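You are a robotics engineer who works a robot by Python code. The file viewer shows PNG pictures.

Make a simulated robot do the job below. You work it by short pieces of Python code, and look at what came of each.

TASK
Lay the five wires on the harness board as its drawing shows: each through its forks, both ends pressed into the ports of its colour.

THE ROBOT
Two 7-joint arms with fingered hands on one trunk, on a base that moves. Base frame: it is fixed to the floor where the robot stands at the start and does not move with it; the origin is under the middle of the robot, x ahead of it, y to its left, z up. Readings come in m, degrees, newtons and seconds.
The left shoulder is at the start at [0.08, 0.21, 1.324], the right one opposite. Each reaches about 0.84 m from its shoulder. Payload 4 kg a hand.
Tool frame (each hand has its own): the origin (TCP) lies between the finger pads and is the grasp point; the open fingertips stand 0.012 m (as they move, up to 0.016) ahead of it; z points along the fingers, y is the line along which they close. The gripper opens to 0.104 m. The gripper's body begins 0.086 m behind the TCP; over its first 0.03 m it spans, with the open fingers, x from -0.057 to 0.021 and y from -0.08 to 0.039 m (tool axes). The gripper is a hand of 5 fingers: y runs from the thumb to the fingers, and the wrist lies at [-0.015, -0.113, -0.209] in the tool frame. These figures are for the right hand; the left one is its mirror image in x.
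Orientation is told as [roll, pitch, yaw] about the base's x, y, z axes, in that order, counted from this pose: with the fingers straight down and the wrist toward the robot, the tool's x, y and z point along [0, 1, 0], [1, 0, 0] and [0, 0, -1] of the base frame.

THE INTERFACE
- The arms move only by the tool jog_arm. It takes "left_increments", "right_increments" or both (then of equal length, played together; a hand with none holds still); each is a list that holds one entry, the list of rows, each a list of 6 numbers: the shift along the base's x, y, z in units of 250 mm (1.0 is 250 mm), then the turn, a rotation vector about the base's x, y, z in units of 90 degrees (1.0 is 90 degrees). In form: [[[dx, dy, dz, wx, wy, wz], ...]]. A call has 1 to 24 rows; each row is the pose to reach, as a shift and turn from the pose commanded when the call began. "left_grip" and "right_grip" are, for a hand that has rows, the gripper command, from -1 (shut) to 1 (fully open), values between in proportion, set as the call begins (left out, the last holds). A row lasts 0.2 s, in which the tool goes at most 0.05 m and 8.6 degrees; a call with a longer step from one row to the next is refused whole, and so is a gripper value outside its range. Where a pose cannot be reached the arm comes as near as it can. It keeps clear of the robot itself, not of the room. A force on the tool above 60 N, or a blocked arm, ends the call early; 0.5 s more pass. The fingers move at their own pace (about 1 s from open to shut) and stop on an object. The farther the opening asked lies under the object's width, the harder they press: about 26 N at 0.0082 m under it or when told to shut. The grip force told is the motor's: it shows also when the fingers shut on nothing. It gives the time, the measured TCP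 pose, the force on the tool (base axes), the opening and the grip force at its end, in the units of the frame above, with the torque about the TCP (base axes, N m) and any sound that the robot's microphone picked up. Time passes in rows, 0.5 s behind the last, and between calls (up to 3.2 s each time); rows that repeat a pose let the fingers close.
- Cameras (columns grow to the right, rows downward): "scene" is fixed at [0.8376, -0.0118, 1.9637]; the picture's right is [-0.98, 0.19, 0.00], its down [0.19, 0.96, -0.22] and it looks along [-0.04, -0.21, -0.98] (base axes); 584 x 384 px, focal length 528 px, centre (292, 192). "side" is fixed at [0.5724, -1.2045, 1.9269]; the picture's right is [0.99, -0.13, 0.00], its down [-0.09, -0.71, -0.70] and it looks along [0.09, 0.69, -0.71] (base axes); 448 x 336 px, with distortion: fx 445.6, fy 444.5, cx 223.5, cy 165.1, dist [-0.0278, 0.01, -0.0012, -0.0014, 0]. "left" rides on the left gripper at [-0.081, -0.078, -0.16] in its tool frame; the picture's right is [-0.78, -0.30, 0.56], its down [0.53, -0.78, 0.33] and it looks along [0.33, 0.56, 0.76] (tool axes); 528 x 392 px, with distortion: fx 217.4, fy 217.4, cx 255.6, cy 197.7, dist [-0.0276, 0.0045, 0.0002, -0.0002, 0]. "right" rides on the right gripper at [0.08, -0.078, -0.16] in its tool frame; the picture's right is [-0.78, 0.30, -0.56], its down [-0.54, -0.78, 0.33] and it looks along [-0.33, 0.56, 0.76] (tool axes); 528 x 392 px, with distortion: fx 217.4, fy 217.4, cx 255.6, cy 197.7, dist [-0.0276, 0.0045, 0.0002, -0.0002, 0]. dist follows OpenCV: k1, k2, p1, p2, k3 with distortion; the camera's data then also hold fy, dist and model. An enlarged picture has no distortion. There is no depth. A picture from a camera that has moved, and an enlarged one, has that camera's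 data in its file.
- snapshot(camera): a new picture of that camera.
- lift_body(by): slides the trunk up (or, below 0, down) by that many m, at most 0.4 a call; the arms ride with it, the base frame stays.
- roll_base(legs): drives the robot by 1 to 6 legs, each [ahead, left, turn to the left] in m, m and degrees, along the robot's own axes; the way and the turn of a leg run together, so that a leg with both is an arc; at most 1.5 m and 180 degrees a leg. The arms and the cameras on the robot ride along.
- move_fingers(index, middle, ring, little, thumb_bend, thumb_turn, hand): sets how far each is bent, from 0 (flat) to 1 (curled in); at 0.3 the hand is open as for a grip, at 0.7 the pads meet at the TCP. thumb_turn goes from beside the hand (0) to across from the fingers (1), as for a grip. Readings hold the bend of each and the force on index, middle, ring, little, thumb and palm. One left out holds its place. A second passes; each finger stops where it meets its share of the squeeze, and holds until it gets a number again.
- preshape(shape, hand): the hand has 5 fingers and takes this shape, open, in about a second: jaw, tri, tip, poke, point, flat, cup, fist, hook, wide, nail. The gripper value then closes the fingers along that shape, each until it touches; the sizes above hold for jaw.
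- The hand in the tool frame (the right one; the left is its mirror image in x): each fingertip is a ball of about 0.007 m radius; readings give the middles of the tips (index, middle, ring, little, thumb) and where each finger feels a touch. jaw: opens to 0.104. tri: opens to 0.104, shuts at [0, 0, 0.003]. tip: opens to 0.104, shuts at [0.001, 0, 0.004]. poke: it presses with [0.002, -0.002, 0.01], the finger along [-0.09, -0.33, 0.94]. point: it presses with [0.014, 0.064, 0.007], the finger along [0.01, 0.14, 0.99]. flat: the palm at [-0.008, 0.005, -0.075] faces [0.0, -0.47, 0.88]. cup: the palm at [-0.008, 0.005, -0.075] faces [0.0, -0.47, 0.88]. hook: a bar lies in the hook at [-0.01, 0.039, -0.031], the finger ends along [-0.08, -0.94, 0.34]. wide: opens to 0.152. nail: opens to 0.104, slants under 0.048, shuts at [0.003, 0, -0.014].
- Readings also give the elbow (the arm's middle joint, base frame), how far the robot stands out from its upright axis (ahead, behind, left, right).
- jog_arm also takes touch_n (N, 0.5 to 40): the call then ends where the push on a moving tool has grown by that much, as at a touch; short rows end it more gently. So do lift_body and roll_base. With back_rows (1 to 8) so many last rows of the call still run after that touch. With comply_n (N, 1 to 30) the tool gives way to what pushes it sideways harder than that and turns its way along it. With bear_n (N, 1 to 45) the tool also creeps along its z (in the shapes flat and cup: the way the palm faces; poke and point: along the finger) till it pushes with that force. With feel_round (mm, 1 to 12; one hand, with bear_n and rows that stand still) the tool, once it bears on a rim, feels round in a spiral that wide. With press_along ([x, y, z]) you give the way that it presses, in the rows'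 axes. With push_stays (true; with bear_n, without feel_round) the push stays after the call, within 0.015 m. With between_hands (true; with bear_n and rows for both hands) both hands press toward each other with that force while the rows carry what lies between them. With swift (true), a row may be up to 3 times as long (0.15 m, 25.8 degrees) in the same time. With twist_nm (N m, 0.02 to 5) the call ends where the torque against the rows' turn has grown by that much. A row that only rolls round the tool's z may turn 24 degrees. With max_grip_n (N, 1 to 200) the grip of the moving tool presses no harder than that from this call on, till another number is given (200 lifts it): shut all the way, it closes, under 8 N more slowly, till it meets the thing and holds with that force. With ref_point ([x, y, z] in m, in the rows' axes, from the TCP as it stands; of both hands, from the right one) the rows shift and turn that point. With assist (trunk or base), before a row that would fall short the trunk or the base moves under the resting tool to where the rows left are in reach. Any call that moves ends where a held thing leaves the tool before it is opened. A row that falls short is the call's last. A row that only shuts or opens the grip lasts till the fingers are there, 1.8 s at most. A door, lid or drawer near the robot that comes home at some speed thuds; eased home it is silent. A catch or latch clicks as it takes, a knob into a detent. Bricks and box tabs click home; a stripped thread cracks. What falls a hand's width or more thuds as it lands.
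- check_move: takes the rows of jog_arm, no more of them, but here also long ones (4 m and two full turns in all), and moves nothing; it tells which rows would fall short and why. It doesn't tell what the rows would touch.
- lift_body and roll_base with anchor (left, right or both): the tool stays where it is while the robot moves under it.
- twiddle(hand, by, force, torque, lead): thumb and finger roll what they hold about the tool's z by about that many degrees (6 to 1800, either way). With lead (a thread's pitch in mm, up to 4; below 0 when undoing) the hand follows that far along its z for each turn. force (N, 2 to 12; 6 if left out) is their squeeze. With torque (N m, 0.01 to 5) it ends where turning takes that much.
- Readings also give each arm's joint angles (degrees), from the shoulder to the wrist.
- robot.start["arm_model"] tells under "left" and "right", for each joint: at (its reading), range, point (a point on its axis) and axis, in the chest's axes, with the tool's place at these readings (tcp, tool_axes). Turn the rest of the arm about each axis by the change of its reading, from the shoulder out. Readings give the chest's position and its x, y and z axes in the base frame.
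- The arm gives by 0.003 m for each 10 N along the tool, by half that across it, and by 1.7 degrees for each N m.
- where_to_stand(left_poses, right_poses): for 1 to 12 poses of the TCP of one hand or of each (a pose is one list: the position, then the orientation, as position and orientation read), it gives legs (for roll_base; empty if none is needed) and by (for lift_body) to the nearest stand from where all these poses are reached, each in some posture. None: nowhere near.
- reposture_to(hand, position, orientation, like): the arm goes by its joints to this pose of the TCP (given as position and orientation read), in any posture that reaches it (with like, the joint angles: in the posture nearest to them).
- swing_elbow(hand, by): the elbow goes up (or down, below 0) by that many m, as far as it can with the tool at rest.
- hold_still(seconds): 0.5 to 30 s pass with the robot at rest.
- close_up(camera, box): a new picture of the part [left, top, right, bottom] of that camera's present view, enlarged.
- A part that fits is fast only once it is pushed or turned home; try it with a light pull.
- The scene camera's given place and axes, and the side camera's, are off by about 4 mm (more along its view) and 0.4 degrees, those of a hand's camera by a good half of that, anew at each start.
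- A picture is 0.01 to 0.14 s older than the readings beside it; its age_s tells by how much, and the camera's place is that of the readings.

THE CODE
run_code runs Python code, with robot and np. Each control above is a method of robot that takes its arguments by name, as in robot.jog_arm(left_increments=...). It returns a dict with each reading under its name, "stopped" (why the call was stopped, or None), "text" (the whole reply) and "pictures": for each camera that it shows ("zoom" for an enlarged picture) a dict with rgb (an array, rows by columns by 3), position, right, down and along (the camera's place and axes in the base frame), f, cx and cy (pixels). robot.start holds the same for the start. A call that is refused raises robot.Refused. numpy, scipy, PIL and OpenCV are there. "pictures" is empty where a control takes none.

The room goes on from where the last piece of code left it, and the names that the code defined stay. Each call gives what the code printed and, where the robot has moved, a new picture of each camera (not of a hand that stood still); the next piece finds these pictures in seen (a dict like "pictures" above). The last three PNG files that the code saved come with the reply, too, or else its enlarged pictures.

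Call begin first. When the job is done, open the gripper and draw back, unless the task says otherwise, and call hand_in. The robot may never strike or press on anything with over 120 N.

Request:
begin()

```text
The code runs in /workdir/runs/start0.
clock: 0.0
left_position: [0.5855, 0.0906, 1.1705]
left_orientation: [0.1, 0.1, 0.0]
left_contact_force: [-0.1, -0.2, -0.2]
left_torque: [0.02, 0.01, 0.03]
left_opening: 0.1039
left_grasp_force: 0.2
left_shape: jaw
left_bend: [0.3, 0.3, 0.3, 0.3, 0.3, 0.97]
left_finger forces: [0.1, 0.0, 0.0, 0.0, 0.1, 0.0]
left_fingertips: [[-0.0067, 0.0573, 0.0035], [0.0108, 0.0586, 0.0046], [0.0276, 0.0595, -0.0005], [0.0429, 0.0564, -0.0192], [-0.0002, -0.0596, 0.002]]
left_joint angles: [-20.9, 55.0, 8.4, 87.2, -15.7, -104.5, 4.8]
left_elbow: [0.2983, 0.1218, 1.133]
right_position: [0.3342, -0.2685, 1.0839]
right_orientation: [-0.1, 0.0, -0.2]
right_contact_force: [0.7, 0.6, 0.4]
right_torque: [0.01, 0.01, -0.03]
right_opening: 0.1034
right_grasp_force: 0.1
right_shape: jaw
right_bend: [0.3, 0.3, 0.3, 0.3, 0.3, 0.97]
right_finger forces: [0.1, 0.1, 0.0, 0.1, 0.0, 0.0]
right_fingertips: [[0.0057, 0.0579, 0.0029], [-0.0104, 0.0588, 0.0039], [-0.028, 0.0596, 0.0013], [-0.043, 0.0574, -0.0188], [0.0001, -0.0587, 0.0019]]
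right_joint angles: [23.9, 8.1, 4.3, 141.9, 17.7, -115.3, -15.6]
right_elbow: [0.1001, -0.2142, 1.024]
trunk travel left (down, up): [-0.699, 0.141]
robot x, y, heading: [-0.0012, -0.0009, 0.1]
stands out: [0.661, 0.27, 0.293, 0.331]
chest position: [0.0026, -0.0008, 1.3245]
chest axes: [[1.0, 0.0, -0.0023], [0.0, 1.0, 0.0005], [0.0023, -0.0005, 1.0]]
at 0 s; pictures: scene, right, left, side
```

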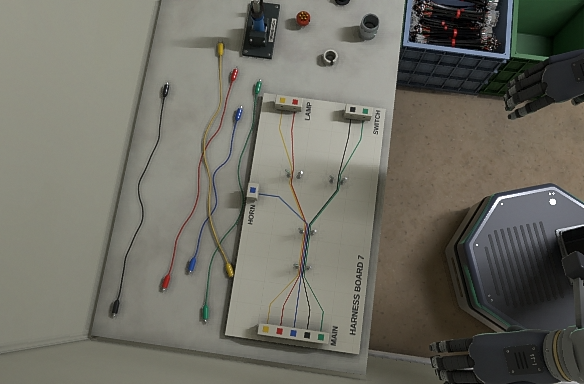

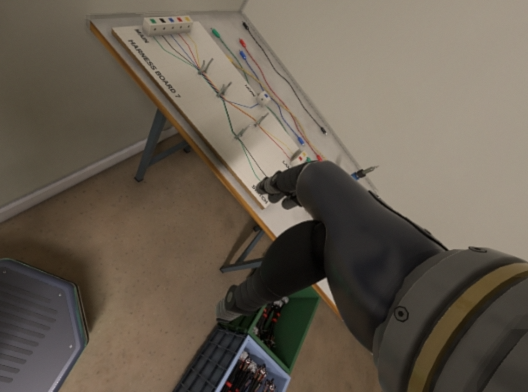

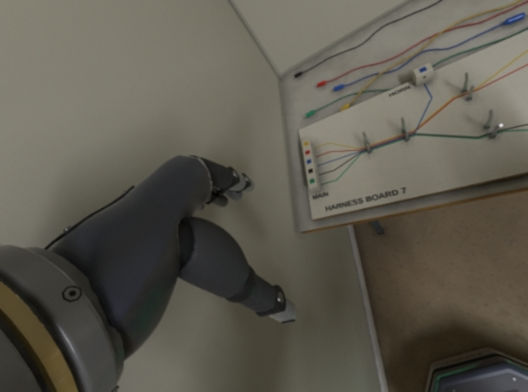

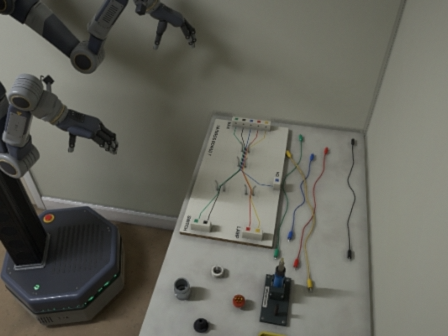

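```python
import json
print({k:v for k,v in robot.start.items() if k not in('pictures','text')})
from PIL import Image
import os
print(os.getcwd())
def save(pic,name,scale=1):
    im=Image.fromarray(np.asarray(pic['rgb']).astype(np.uint8))
    if scale!=1: im=im.resize((int(im.width*scale),int(im.height*scale)),Image.LANCZOS)
    im.save(name)
r=robot.close_up(camera='scene',box=[90,20,400,370])
z=r['pictures']['zoom']; print({k:v for k,v in z.items() if k!='rgb'}, z['rgb'].shape)
print(r['text'])
```

```text
{'stopped': None, 'clock': 0.0, 'left_position': [0.5855, 0.0906, 1.1705], 'left_orientation': [0.1, 0.1, 0.0], 'left_contact_force': [-0.1, -0.2, -0.2], 'left_torque': [0.02, 0.01, 0.03], 'left_opening': 0.1039, 'left_grasp_force': 0.2, 'left_shape': 'jaw', 'left_bend': [0.3, 0.3, 0.3, 0.3, 0.3, 0.97], 'left_finger forces': [0.1, 0.0, 0.0, 0.0, 0.1, 0.0], 'left_fingertips': [[-0.0067, 0.0573, 0.0035], [0.0108, 0.0586, 0.0046], [0.0276, 0.0595, -0.0005], [0.0429, 0.0564, -0.0192], [-0.0002, -0.0596, 0.002]], 'left_joint angles': [-20.9, 55.0, 8.4, 87.2, -15.7, -104.5, 4.8], 'left_elbow': [0.2983, 0.1218, 1.133], 'right_position': [0.3342, -0.2685, 1.0839], 'right_orientation': [-0.1, 0.0, -0.2], 'right_contact_force': [0.7, 0.6, 0.4], 'right_torque': [0.01, 0.01, -0.03], 'right_opening': 0.1034, 'right_grasp_force': 0.1, 'right_shape': 'jaw', 'right_bend': [0.3, 0.3, 0.3, 0.3, 0.3, 0.97], 'right_finger forces': [0.1, 0.1, 0.0, 0.1, 0.0, 0.0], 'right_fingertips': [[0.0057, 0.0579, 0.0029], [-0.0104, 0.0588, 0.0039], [-0.028, 0.0596, 0.0013], [-0.043, 0.0574, -0.0188], [0.0001, -0.0587, 0.0019]], 'right_joint angles': [23.9, 8.1, 4.3, 141.9, 17.7, -115.3, -15.6], 'right_elbow': [0.1001, -0.2142, 1.024], 'trunk travel left (down, up)': [-0.699, 0.141], 'robot x, y, heading':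 [-0.0012, -0.0009, 0.1], 'stands out': [0.661, 0.27, 0.293, 0.331], 'chest position': [0.0026, -0.0008, 1.3245], 'chest axes': [[1.0, 0.0, -0.0023], [0.0, 1.0, 0.0005], [0.0023, -0.0005, 1.0]], 'arm_model': {'left': {'at': [-20.93, 54.98, 8.38, 87.16, -15.71, -104.46, 4.79], 'range': [[-107.0, 107.0], [-66.0, 124.0], [-147.0, 147.0], [2.0, 147.0], [-164.0, 164.0], [-115.0, 115.0], [-172.0, 172.0]], 'point': [[0.0768, 0.2108, 0.0702], [0.077, 0.2107, 0.0002], [0.146, 0.1844, -0.0513], [0.2953, 0.1242, -0.1877], [0.3398, 0.1222, -0.1003], [0.4659, 0.1058, 0.0592], [0.5082, 0.1058, 0.0035]], 'axis': [[-0.0023, 0.0005, 1.0], [-0.3572, -0.934, -0.0003], [-0.7662, 0.2928, 0.572], [-0.2755, -0.9539, 0.1193], [-0.6178, 0.0806, -0.7822], [-0.0657, -0.9965, -0.0508], [-0.6045, -0.0007, 0.7966]], 'slides': [False, False, False, False, False, False, False], 'tcp': [0.5801, 0.0909, -0.1496], 'tool_axes': [[-0.0008, 1.0, 0.0003], [1.0, 0.0008, 0.0034], [0.0034, 0.0003, -1.0]]}, 'right': {'at': [23.9, 8.12, 4.26, 141.89, 17.72, -115.28, -15.6], 'range': [[-107.0, 107.0], [-66.0, 124.0], [-147.0, 147.0], [2.0, 147.0], [-164.0, 164.0], [-115.0, 115.0], [-172.0, 172.0]], 'point': [[0.0768, -0.2092, 0.0704], [0.077, -0.2093, 0.0004], [0.0888, -0.2145, -0.0887], [0.099, -0.2173, -0.2994], [0.1254, -0.2325, -0.2062], [0.2141, -0.2822, -0.0293], [0.2564, -0.2822, -0.085]], 'axis': [[0.0023, -0.0005, -1.0], [-0.4051, -0.9143, -0.0004], [0.1314, -0.0578, -0.9896], [-0.4713, -0.8819, -0.0111], [0.4348, -0.2433, 0.867], [-0.2153, -0.963, -0.1622], [0.605, -0.0012, -0.7962]], 'slides': [False, False, False, False, False, False, False], 'tcp': [0.3284, -0.2674, -0.2381], 'tool_axes': [[0.0012, 1.0, -0.0005], [1.0, -0.0012, 0.004], [0.004, -0.0006, -1.0]]}}}
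/workdir/runs/start0
{'position': array([ 0.8376, -0.0118,  1.9637]), 'right': array([-0.9815,  0.1915,  0.    ]), 'down': array([ 0.1869,  0.9581, -0.2169]), 'along': array([-0.0415, -0.2128, -0.9762]), 'f': 578.8, 'cx': 320.4, 'cy': 188.7, 'age_s': 0.076} (384, 584, 3)
1.10 times; it has an f, cx and cy of its own
at 0 s; pictures: 002_zoom.png
```

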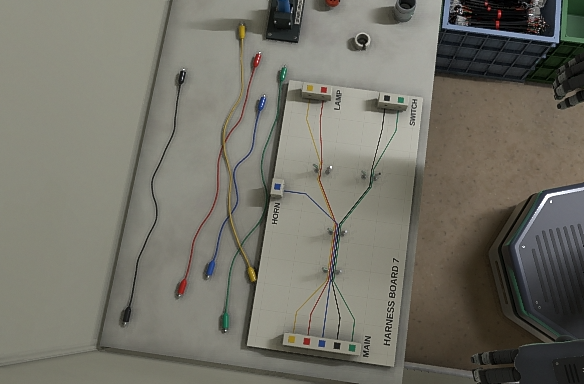

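```python
def zoom(cam,box,name=None,scale=1):
    r=robot.close_up(camera=cam,box=[int(b) for b in box]); z=r['pictures']['zoom']
    if name: save(z,name,scale)
    return z
Z={}
Z['a']=zoom('scene',[240,75,386,171],'a.png',2)
Z['b']=zoom('scene',[235,160,381,256],'b.png',2)
Z['c']=zoom('scene',[225,255,371,351],'c.png',2)
```

```text
at 0 s; pictures: a.png, b.png, c.png
```

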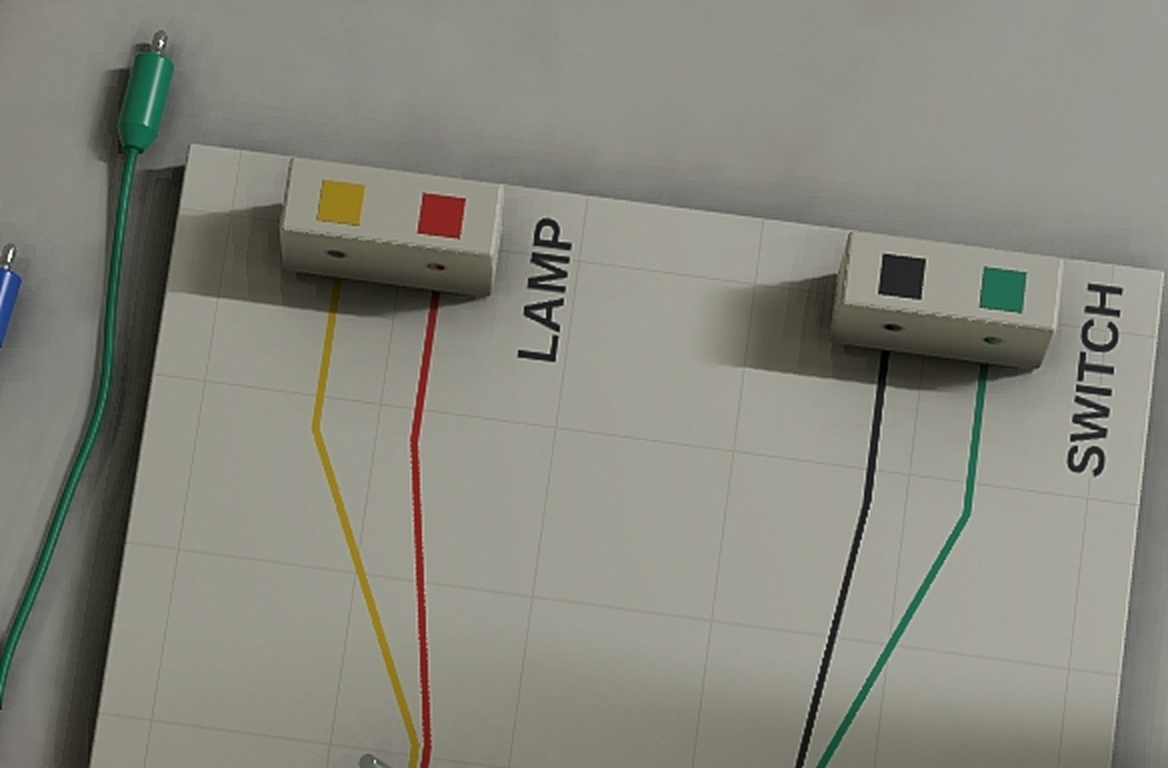

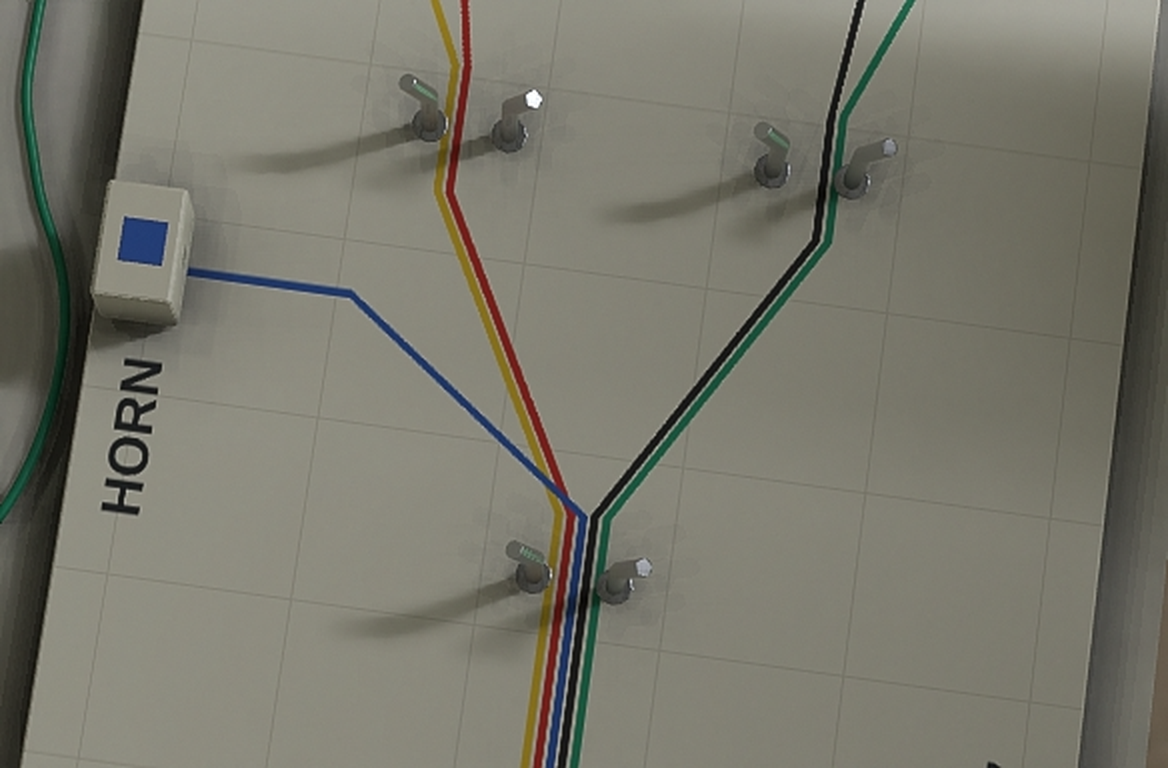

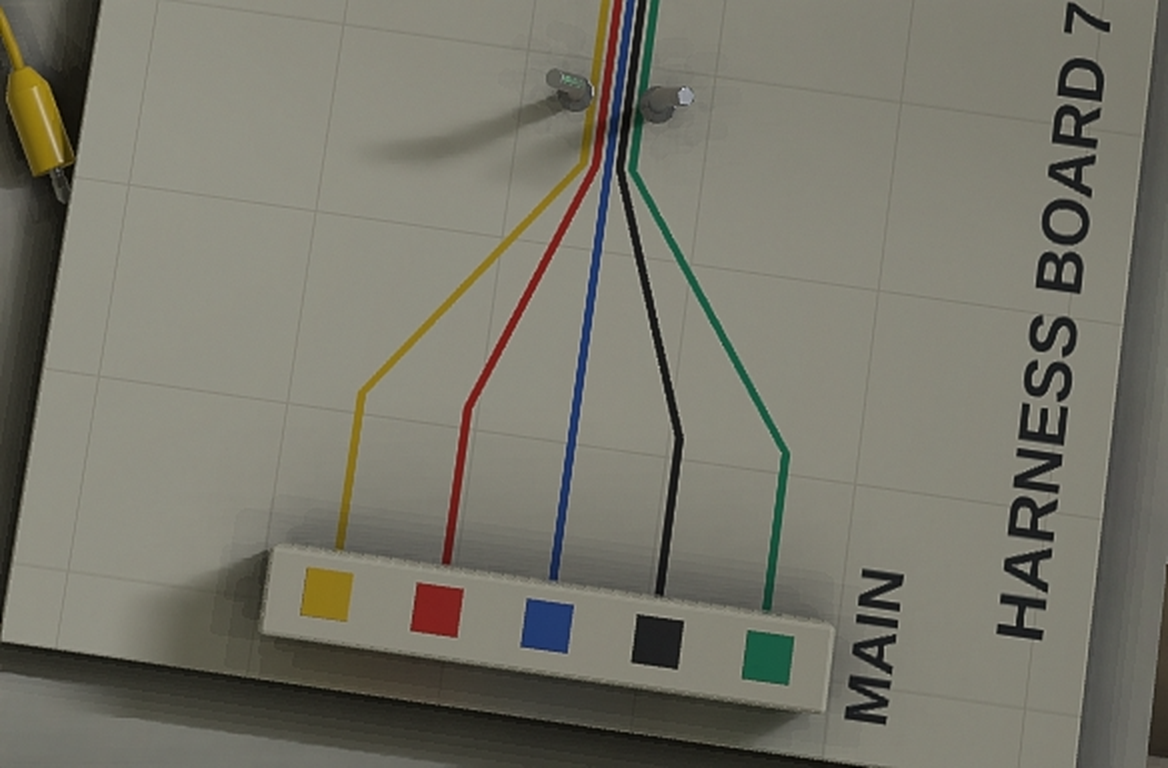

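```python
Z['d']=zoom('side',[200,105,300,180],'a.png',2.5)
Z['e']=zoom('side',[175,165,295,255],'b.png',2.5)
Z['f']=zoom('side',[240,120,400,310],'c.png',2.5)
```

```text
at 0 s; pictures: a.png, b.png, c.png
```

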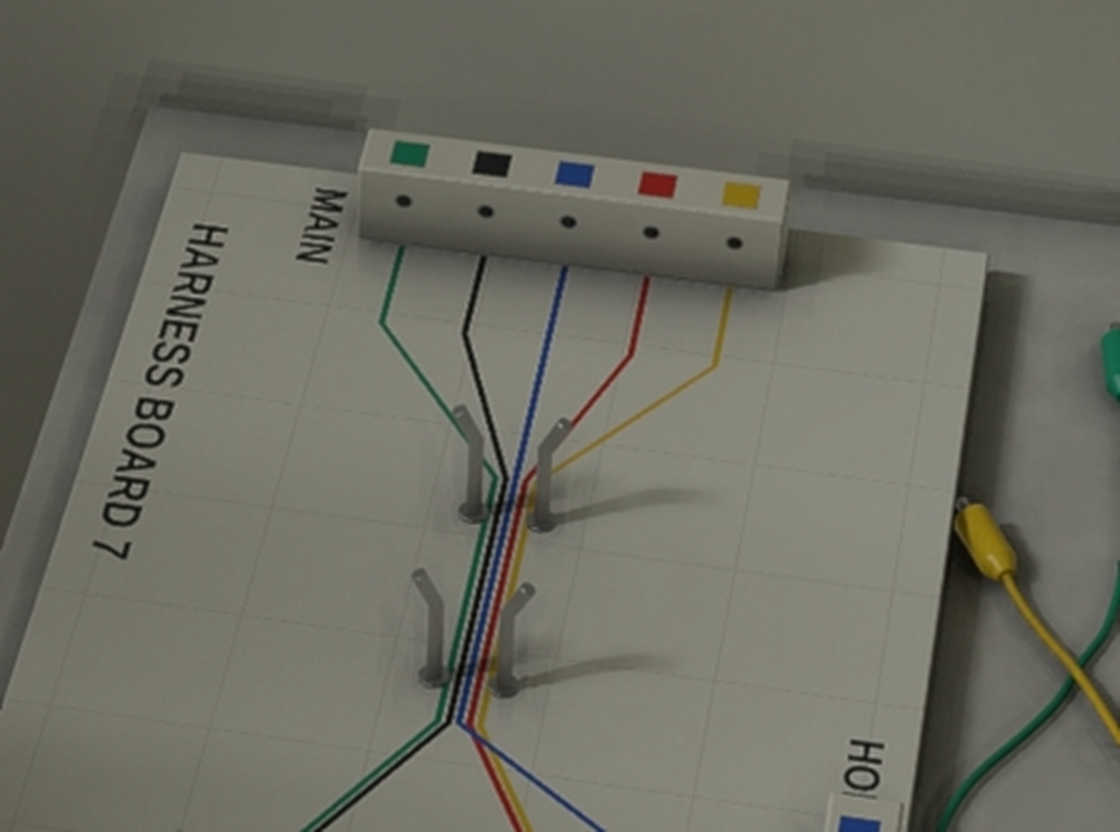

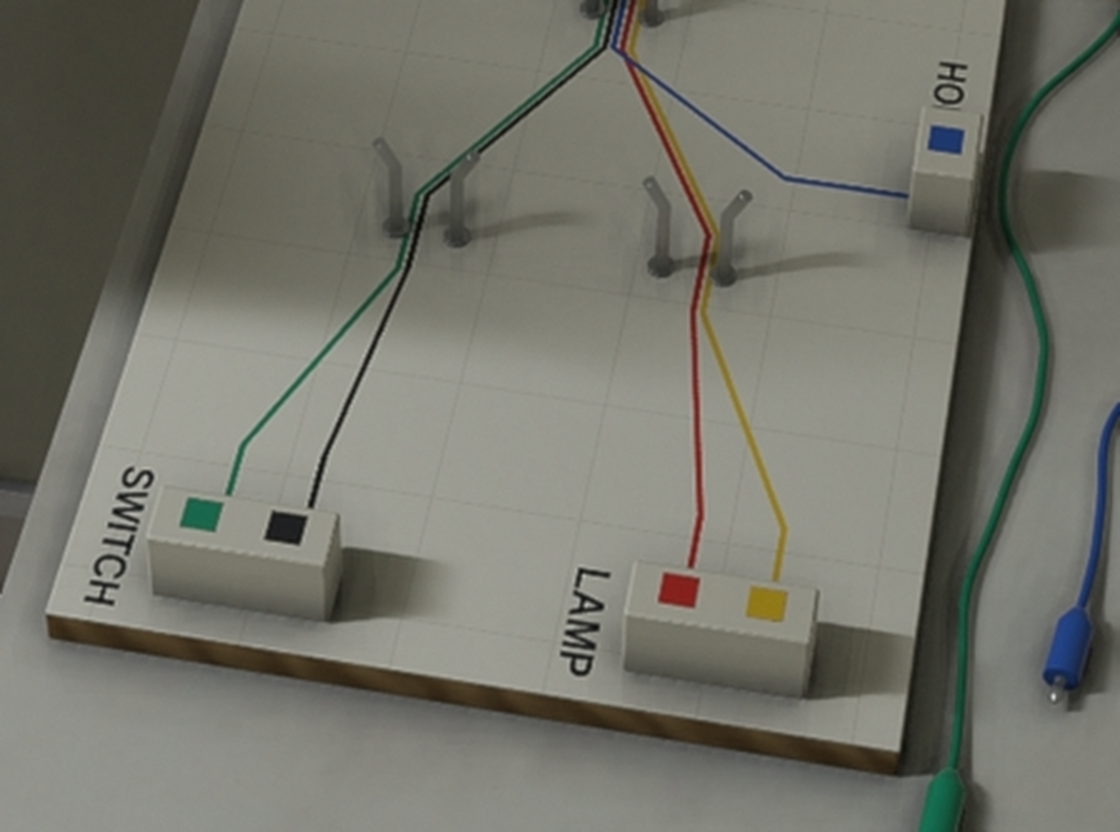

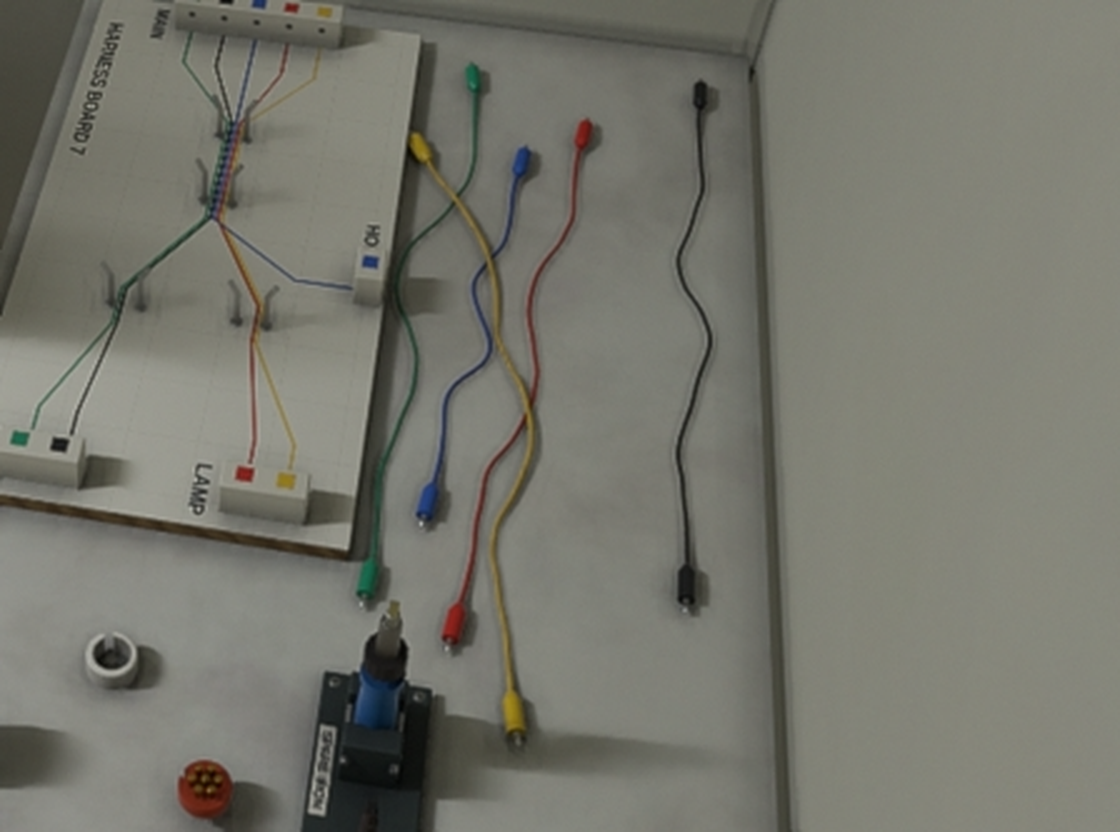

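```python
import cv2
np.set_printoptions(precision=4,suppress=True,linewidth=160)
def ray(p,uv,s=1):
    u=(uv[0]+.5)/s-.5; v=(uv[1]+.5)/s-.5
    if 'dist' in p and p['dist'] is not None:
        K=np.array([[p['f'],0,p['cx']],[0,p.get('fy',p['f']),p['cy']],[0,0,1.]])
        x,y=cv2.undistortPoints(np.array([[[u,v]]],float),K,np.array(p['dist'],float))[0,0]
    else:
        x=(u-p['cx'])/p['f']; y=(v-p['cy'])/p.get('fy',p['f'])
    d=x*np.array(p['right'])+y*np.array(p['down'])+np.array(p['along'])
    return np.array(p['position'],float),d/np.linalg.norm(d)
def tri(rays):
    A=np.zeros((3,3));b=np.zeros(3)
    for o,d in rays:
        M=np.eye(3)-np.outer(d,d);A+=M;b+=M@o
    x=np.linalg.solve(A,b)
    return x,[round(float(np.linalg.norm(np.cross(x-o,d))),4) for o,d in rays]
def onz(p,uv,z,s=1):
    o,d=ray(p,uv,s); return o+d*(z-o[2])/d[2]
def proj(p,X,s=1):
    X=np.atleast_2d(np.array(X,float))-np.array(p['position'])
    x=X@np.array(p['right']);y=X@np.array(p['down']);z=X@np.array(p['along'])
    x=x/z;y=y/z
    if 'dist' in p and p['dist'] is not None:
        k1,k2,p1,p2,k3=p['dist'];r2=x*x+y*y;k=1+k1*r2+k2*r2*r2+k3*r2**3
        x,y=x*k+2*p1*x*y+p2*(r2+2*x*x),y*k+p1*(r2+2*y*y)+2*p2*x*y
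    u=x*p['f']+p['cx'];v=y*p.get('fy',p['f'])+p['cy']
    return (np.stack([u,v],1)+.5)*s-.5
C={'Ly':(('a',(341,203)),('e',(766,603))),'Lr':(('a',(441,215)),('e',(678,591))),
'Sk':(('a',(901,276)),('e',(286,526))),'Sg':(('a',(1002,289)),('e',(201,514))),
'Hb':(('b',(143,241)),('e',(945,139))),
'My':(('c',(327,594)),('d',(741,195))),'Mr':(('c',(437,610)),('d',(657,185))),'Mb':(('c',(547,626)),('d',(575,174))),'Mk':(('c',(657,641)),('d',(492,164))),'Mg':(('c',(768,657)),('d',(409,154))),
'c1':(('a',(190,144)),('e',(898,752))),'c2':(('a',(1163,271)),('e',(48,615))),'c3':(('c',(1,641)),('d',(987,254))),
'F1far_base':(('c',(574,94)),('d',(542,523))),'F1near_base':(('c',(657,106)),('d',(472,513))),
'F1far_top':(('c',(555,78)),('d',(564,425))),'F1near_top':(('c',(685,96)),('d',(460,412))),
'F2far_base':(('b',(533,576)),('d',(505,687))),'F2near_base':(('b',(615,586)),('d',(433,677))),
'F2far_top':(('b',(515,550)),('d',(527,590))),'F2near_top':(('b',(643,567)),('d',(419,576))),
'FLfar_base':(('b',(429,124)),('e',(724,276))),'FLnear_base':(('b',(509,135)),('e',(661,266))),
'FLfar_top':(('b',(408,83)),('e',(745,197))),'FLnear_top':(('b',(533,99)),('e',(650,183))),
'FSfar_base':(('b',(772,171)),('e',(457,237))),'FSnear_base':(('b',(852,182)),('e',(395,227))),
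'FSfar_top':(('b',(763,132)),('e',(473,157))),'FSnear_top':(('b',(888,148)),('e',(379,144))),
}
P={}
for k,((a,ua),(b,ub)) in C.items():
    x,e=tri([ray(Z[a],ua,2),ray(Z[b],ub,2.5)]);P[k]=x;print(k,x,e)
```

```text
Ly [ 0.7719 -0.4562  0.874 ] [0.0002, 0.0002]
Lr [ 0.7454 -0.4476  0.8735] [0.0003, 0.0003]
Sk [ 0.6253 -0.406   0.8738] [0.0001, 0.0001]
Sg [ 0.5988 -0.3972  0.8732] [0.0001, 0.0001]
Hb [ 0.8712 -0.2693  0.8735] [0.0008, 0.0008]
My [0.8954 0.0168 0.8729] [0.0012, 0.0012]
Mr [0.869  0.0259 0.8725] [0.0013, 0.0013]
Mb [0.8428 0.035  0.8727] [0.0012, 0.0012]
Mk [0.8165 0.0438 0.8725] [0.0013, 0.0013]
Mg [0.7899 0.053  0.8722] [0.0014, 0.0014]
c1 [ 0.8086 -0.4951  0.8416] [0.0003, 0.0003]
c2 [ 0.5463 -0.4056  0.8399] [0.0005, 0.0005]
c3 [0.9814 0.0132 0.8406] [0.0013, 0.0013]
F1far_base [ 0.8101 -0.0957  0.8404] [0.001, 0.001]
F1near_base [ 0.789  -0.0884  0.8405] [0.0013, 0.0013]
F1far_top [ 0.815  -0.0974  0.8837] [0.0011, 0.0011]
F1near_top [ 0.7837 -0.0867  0.8833] [0.0008, 0.0008]
F2far_base [ 0.7859 -0.1664  0.8409] [0.0007, 0.0007]
F2near_base [ 0.7647 -0.1595  0.8411] [0.0008, 0.0008]
F2far_top [ 0.791  -0.168   0.8837] [0.0008, 0.0008]
F2near_top [ 0.7595 -0.1574  0.8834] [0.0006, 0.0006]
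FLfar_base [ 0.7897 -0.2942  0.8418] [0.0005, 0.0005]
FLnear_base [ 0.7687 -0.2869  0.8419] [0.0005, 0.0005]
FLfar_top [ 0.7947 -0.2957  0.8839] [0.0006, 0.0006]
FLnear_top [ 0.7634 -0.2851  0.8839] [0.0003, 0.0003]
FSfar_base [ 0.7    -0.2634  0.841 ] [0.0005, 0.0005]
FSnear_base [ 0.6791 -0.2561  0.8412] [0.0006, 0.0006]
FSfar_top [ 0.7054 -0.2647  0.8834] [0.0005, 0.0005]
FSnear_top [ 0.674  -0.2542  0.8832] [0.0004, 0.0004]
at 0 s; pictures: none, as the robot has not moved
```

```python
import time
Z['g']=zoom('scene',[150,235,247,299],'a.png',2)
Z['h']=zoom('scene',[180,38,290,128],'b.png',2)
Z['i']=zoom('scene',[60,270,400,384],'c.png',2)
```

```text
at 0 s; pictures: a.png, b.png, c.png
```

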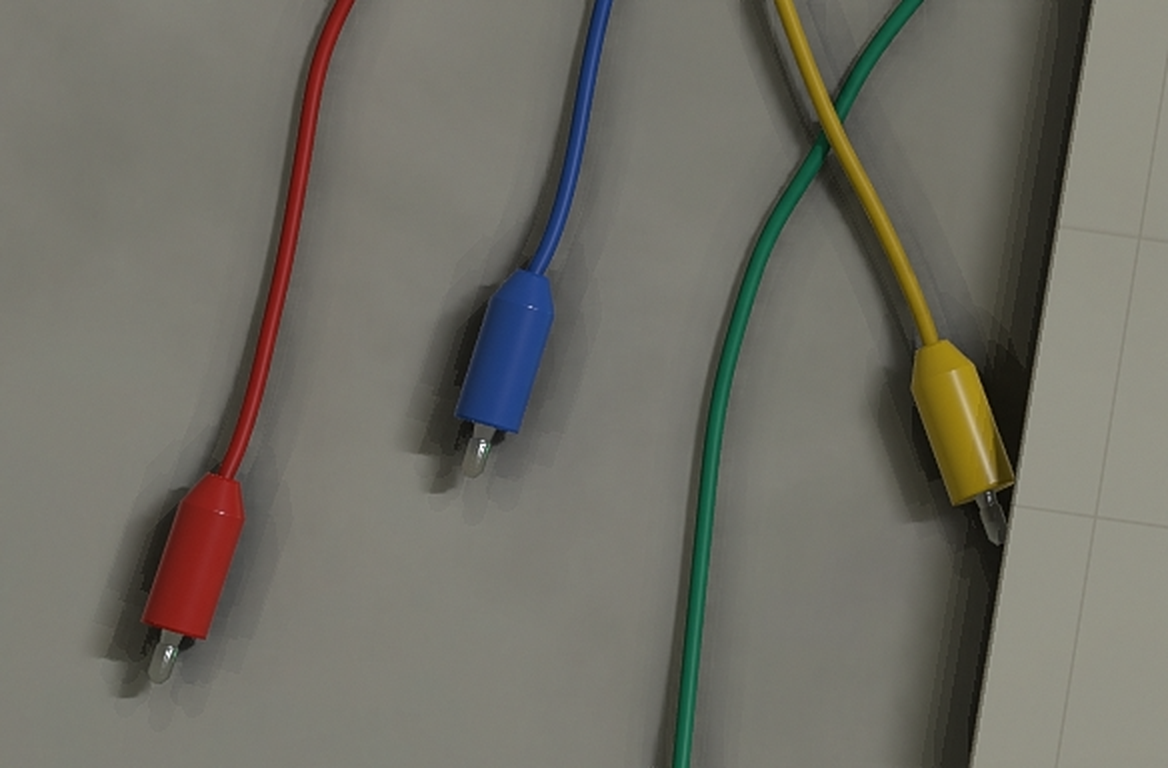

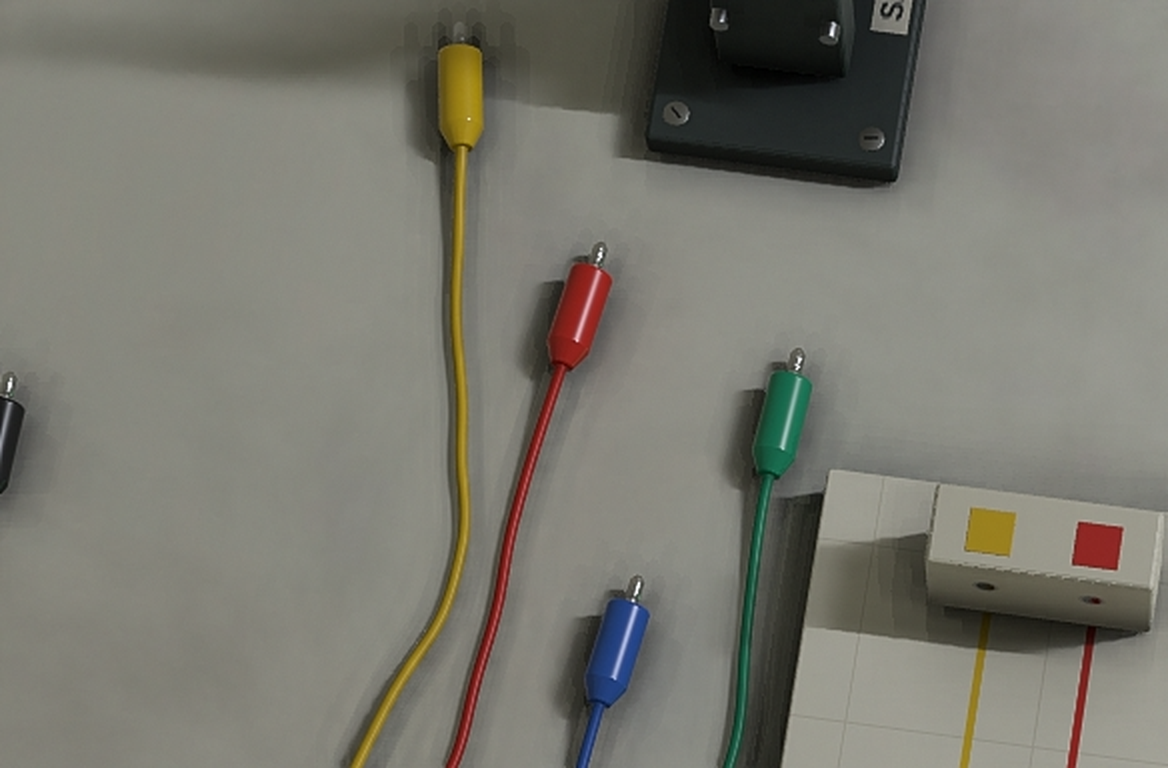

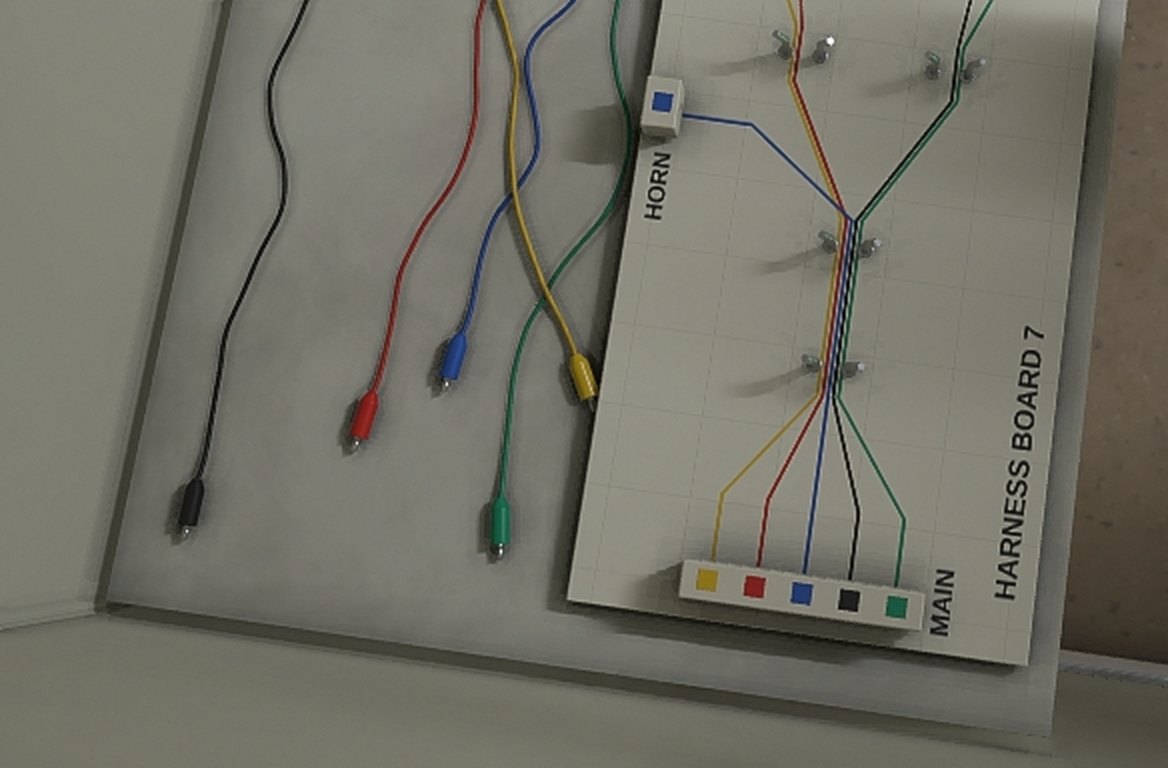

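```python
th=np.radians(-18.85)
U=np.array([np.cos(th),np.sin(th),0]);V=np.array([-np.sin(th),np.cos(th),0]);W=np.array([0,0,1.])
O=np.array([*( (P['F1far_base']+P['F1near_base'])/2)[:2],0])
print('O',O)
def toB(x): x=np.array(x,float)-O; return np.stack([x@U,x@V,x@W],-1)
def frB(b): b=np.array(b,float); return O+b[...,0:1]*U+b[...,1:2]*V+b[...,2:3]*W
for k in P: print(k,toB(P[k]))
# plug heights
for nm,(a,ua),(b,ub) in [('red L',('g',(193,565)),('f',(583,135))),('blue L',('g',(505,360)),('f',(522,161))),('red R',('h',(582,311)),('f',(454,624))),('green R',('h',(783,420)),('f',(368,579))),('yel R',('h',(461,92)),('f',(513,713))),('blk L',('i',(191,503)),('f',(700,95)))]:
    x,e=tri([ray(Z[a],ua,2),ray(Z[b],ub,2.5)]);print(nm,x,toB(x),e)
zz=0.832
pts=[onz(Z['g'],uv,zz,2) for uv in [(162,682),(175,629),(210,512),(228,476),(143,621),(206,638)]]
print([np.linalg.norm(pts[i]-pts[i+1]) for i in range(5)])
for nm,uv in [('far left corner',(108,603)),('near left',(1050,740)),('far',(228,0)),('near',(1128,0))]:
    print(nm,toB(onz(Z['i'],uv,.826,2)))
print('robot',toB([0,0,0]))
# holes
for nm,uv in [('g',(404,201)),('k',(486,211)),('b',(568,222)),('r',(651,232)),('y',(735,243))]:
    o,d=ray(Z['d'],uv,2.5); ob=toB(o); db=np.array([d@U,d@V,d@W]); vv=toB(P['Mb'])[1]-0.011
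    print(nm,ob+db*(vv-ob[1])/db[1])
print('MAIN top corners',[toB(onz(Z['c'],uv,.8726,2)) for uv in [(272,546),(835,624),(825,711),(261,633)]])
```

```text
O [ 0.7995 -0.0921  0.    ]
Ly [ 0.0915 -0.3535  0.874 ]
Lr [ 0.0637 -0.354   0.8735]
Sk [-0.0635 -0.3533  0.8738]
Sg [-0.0914 -0.3536  0.8732]
Hb [ 0.1251 -0.1446  0.8735]
My [0.0555 0.134  0.8729]
Mr [0.0276 0.1341 0.8725]
Mb [-0.0001  0.1342  0.8727]
Mk [-0.0279  0.1341  0.8725]
Mg [-0.0559  0.1342  0.8722]
c1 [ 0.1388 -0.3785  0.8416]
c2 [-0.1384 -0.3785  0.8399]
c3 [0.1381 0.1583 0.8406]
F1far_base [ 0.0112 -0.0001  0.8404]
F1near_base [-0.0112  0.0001  0.8405]
F1far_top [ 0.0164 -0.      0.8837]
F1near_top [-0.0167 -0.      0.8833]
F2far_base [ 0.0111 -0.0747  0.8409]
F2near_base [-0.0112 -0.075   0.8411]
F2far_top [ 0.0164 -0.0746  0.8837]
F2near_top [-0.0167 -0.0747  0.8834]
FLfar_base [ 0.056  -0.1945  0.8418]
FLnear_base [ 0.0338 -0.1944  0.8419]
FLfar_top [ 0.0612 -0.1942  0.8839]
FLnear_top [ 0.0282 -0.1943  0.8839]
FSfar_base [-0.0388 -0.1943  0.841 ]
FSnear_base [-0.0609 -0.1942  0.8412]
FSfar_top [-0.0333 -0.1938  0.8834]
FSnear_top [-0.0664 -0.194   0.8832]
red L [ 1.0872 -0.1175  0.8325] [0.2804 0.0689 0.8325] [0.0017, 0.0017]
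blue L [ 1.0279 -0.1424  0.8344] [0.2324 0.0262 0.8344] [0.0012, 0.0012]
red R [ 0.8661 -0.5558  0.8352] [ 0.2128 -0.4173  0.8352] [0.0, 0.0]
green R [ 0.8183 -0.5144  0.8348] [ 0.1542 -0.3937  0.8348] [0.0001, 0.0001]
yel R [ 0.8871 -0.6245  0.837 ] [ 0.2549 -0.4756  0.837 ] [0.0006, 0.0006]
blk L [ 1.1967 -0.0869  0.836 ] [0.3742 0.1332 0.836 ] [0.0018, 0.0018]
[np.float64(0.00934840266125252), np.float64(0.02099920636101024), np.float64(0.006918892354621036), np.float64(0.02874591570326882), np.float64(0.011626546725973156)]
far left corner [0.417  0.1988 0.826 ]
near left [-0.1573  0.1998  0.826 ]
far [ 0.4221 -0.1836  0.826 ]
near [-0.1591 -0.2634  0.826 ]
robot [-0.7864 -0.1712  0.    ]
g [-0.0569  0.1232  0.8608]
k [-0.0291  0.1232  0.861 ]
b [-0.0014  0.1232  0.8608]
r [0.0264 0.1232 0.8611]
y [0.0545 0.1232 0.861 ]
MAIN top corners [array([0.0721, 0.1245, 0.8726]), array([-0.0701,  0.1241,  0.8726]), array([-0.0702,  0.1452,  0.8726]), array([0.0717, 0.1458, 0.8726])]
at 0 s; pictures: none, as the robot has not moved
```

```python
S0=robot.start['pictures']
Z['j']=zoom('right',[60,0,380,392],'a.png',2)
Z['k']=zoom('scene',[200,0,400,100],'b.png',2)
Z['l']=zoom('side',[150,240,330,336],'c.png',2.5)
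for uv in [(398,88),(502,96)]: print('crate floor',toB(onz(S0['scene'],uv,0)))
for uv in [(138,181),(187,150),(222,268)]: print('leg foot',toB(onz(S0['right'],uv,0)))
for uv in [(380,232)]: print('leg foot L',toB(onz(S0['left'],uv,0)))
for uv in [(448,250),(470,200),(455,295)]: print('base',onz(S0['scene'],uv,0.2))
for uv in [(357,250),(381,385)]: print('wall foot L',toB(onz(S0['left'],uv,0)))
```

```text
crate floor [-0.2917 -0.8222 -0.    ]
crate floor [-0.7043 -0.8444  0.    ]
leg foot [-0.0198  0.0555  0.    ]
leg foot [ 0.3637  0.0658 -0.    ]
leg foot [-0.005  -0.6365  0.    ]
leg foot L [-0.0119  0.0695  0.    ]
base [ 0.2887 -0.1014  0.2   ]
base [ 0.1716 -0.2525  0.2   ]
base [0.3038 0.0461 0.2   ]
wall foot L [-0.0905  0.2048  0.    ]
wall foot L [-0.6993  0.2225  0.    ]
at 0 s; pictures: a.png, b.png, c.png
```

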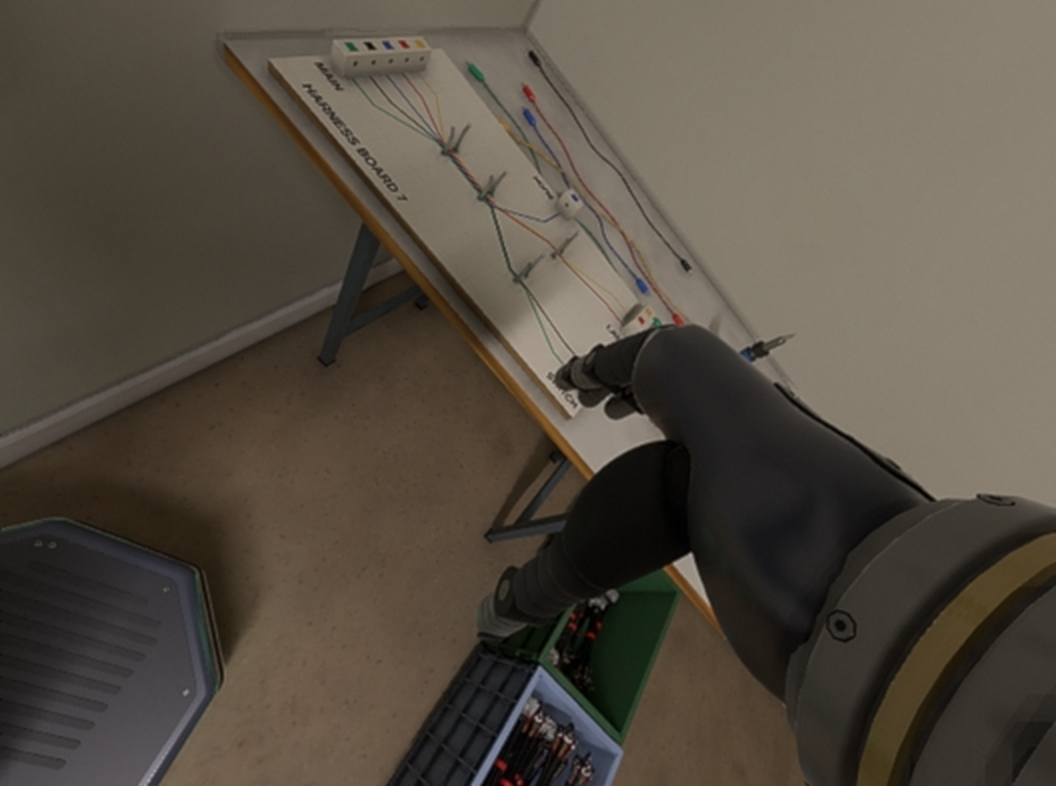

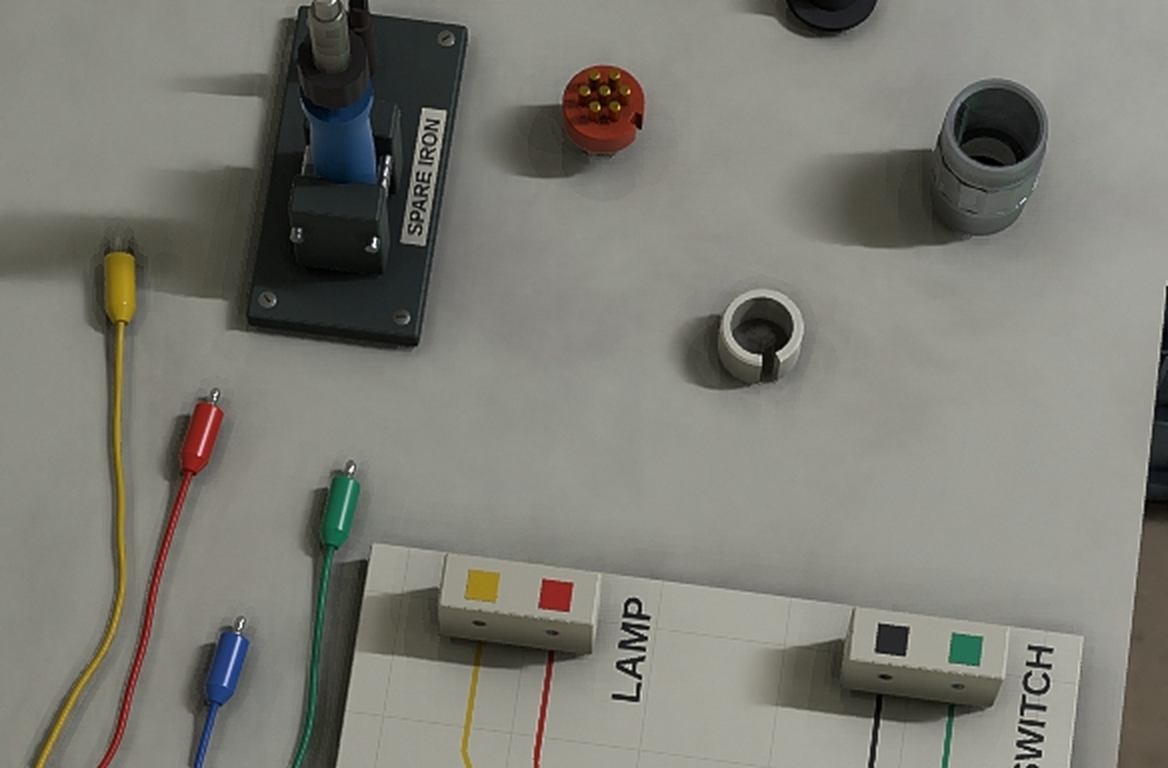

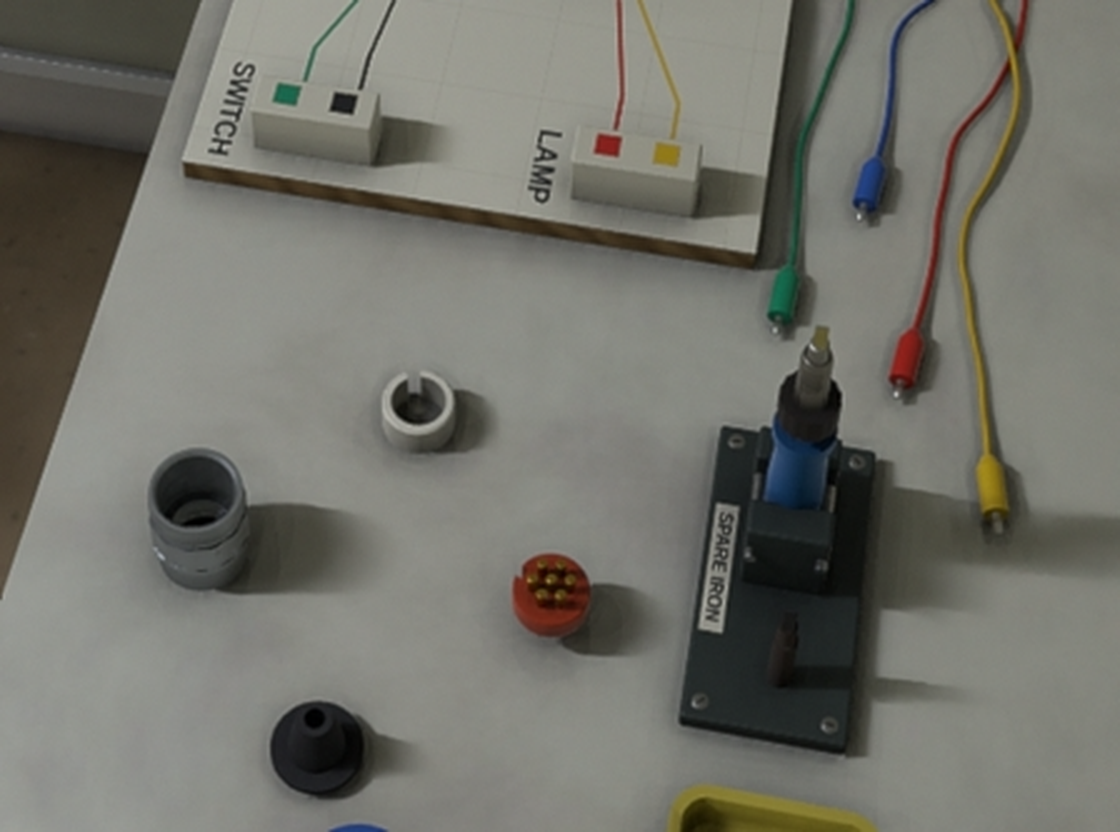

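```python
x,e=tri([ray(Z['j'],(794,335),2),ray(Z['l'],(822,328),2.5)]);print('iron tip',toB(x),e)
x,e=tri([ray(Z['k'],(333,62),2),ray(Z['l'],(810,400),2.5)]);print('iron collar',toB(x),e)
for nm,a,b in [('stand1',(267,299),(857,462)),('stand2',(402,317),(736,440)),('ring',(762,328),(418,404)),('tube',(996,120),(196,486))]:
    x,e=tri([ray(Z['k'],a,2),ray(Z['l'],b,2.5)]);print(nm,toB(x),e)
r=robot.preshape(shape='tip',hand='left'); print(r['text'])
r=robot.preshape(shape='nail',hand='right'); print(r['right_fingertips'],r['right_bend'],r['right_opening'])
```

```text
iron tip [ 0.1678 -0.5146  0.992 ] [0.0029, 0.0029]
iron collar [ 0.1689 -0.5178  0.9488] [0.0002, 0.0002]
stand1 [ 0.1959 -0.4765  0.8391] [0.0003, 0.0003]
stand2 [ 0.1419 -0.4761  0.8391] [0.0001, 0.0001]
ring [-0.     -0.4884  0.8435] [0.0002, 0.0002]
tube [-0.0787 -0.5678  0.8822] [0.0005, 0.0005]
clock: 0.9
left_position: [0.5853, 0.0904, 1.1707]
left_orientation: [0.1, 0.1, 0.1]
left_contact_force: [0.1, -0.6, 0.3]
left_torque: [-0.01, -0.02, -0.02]
left_opening: 0.1035
left_grasp_force: 0.1
left_shape: tip
left_bend: [0.31, 0.9, 0.92, 0.92, 0.3, 0.97]
left_finger forces: [0.0, 0.1, 0.0, 0.0, 0.1, 0.0]
left_fingertips: [[0.0, 0.0577, 0.0025], [0.009, -0.0039, -0.042], [0.0256, -0.0082, -0.0508], [0.0359, -0.0082, -0.056], [-0.0002, -0.0596, 0.002]]
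left_joint angles: [-20.9, 55.0, 8.3, 87.1, -15.8, -104.5, 4.8]
left_elbow: [0.3002, 0.1229, 1.1368]
right_position: [0.3344, -0.2689, 1.0844]
right_orientation: [0.0, 0.1, -0.2]
right_contact_force: [-0.6, -0.4, -0.4]
right_torque: [0.01, -0.03, 0.03]
right_opening: 0.1034
right_grasp_force: 0.0
right_shape: jaw
right_bend: [0.3, 0.3, 0.3, 0.3, 0.3, 0.97]
right_finger forces: [0.1, 0.1, 0.1, 0.0, 0.0, 0.0]
right_fingertips: [[0.0057, 0.0579, 0.0029], [-0.0104, 0.0588, 0.0039], [-0.028, 0.0596, 0.0013], [-0.043, 0.0574, -0.0188], [0.0001, -0.0587, 0.0019]]
right_joint angles: [23.9, 8.4, 4.3, 141.8, 17.8, -115.5, -15.6]
right_elbow: [0.1035, -0.2169, 1.0234]
trunk travel left (down, up): [-0.699, 0.141]
robot x, y, heading: [-0.0012, -0.0009, 0.1]
stands out: [0.652, 0.27, 0.293, 0.332]
chest position: [0.0025, -0.0008, 1.3245]
chest axes: [[1.0, 0.0, -0.0022], [0.0, 1.0, 0.0006], [0.0022, -0.0006, 1.0]]
[[0.0006, 0.0582, 0.0029], [-0.0088, -0.0037, -0.0426], [-0.025, -0.008, -0.051], [-0.0362, -0.0089, -0.0561], [0.0001, -0.0587, 0.0019]] [0.31, 0.9, 0.92, 0.92, 0.3, 0.97] 0.1034
at 2 s; pictures: scene, side
```

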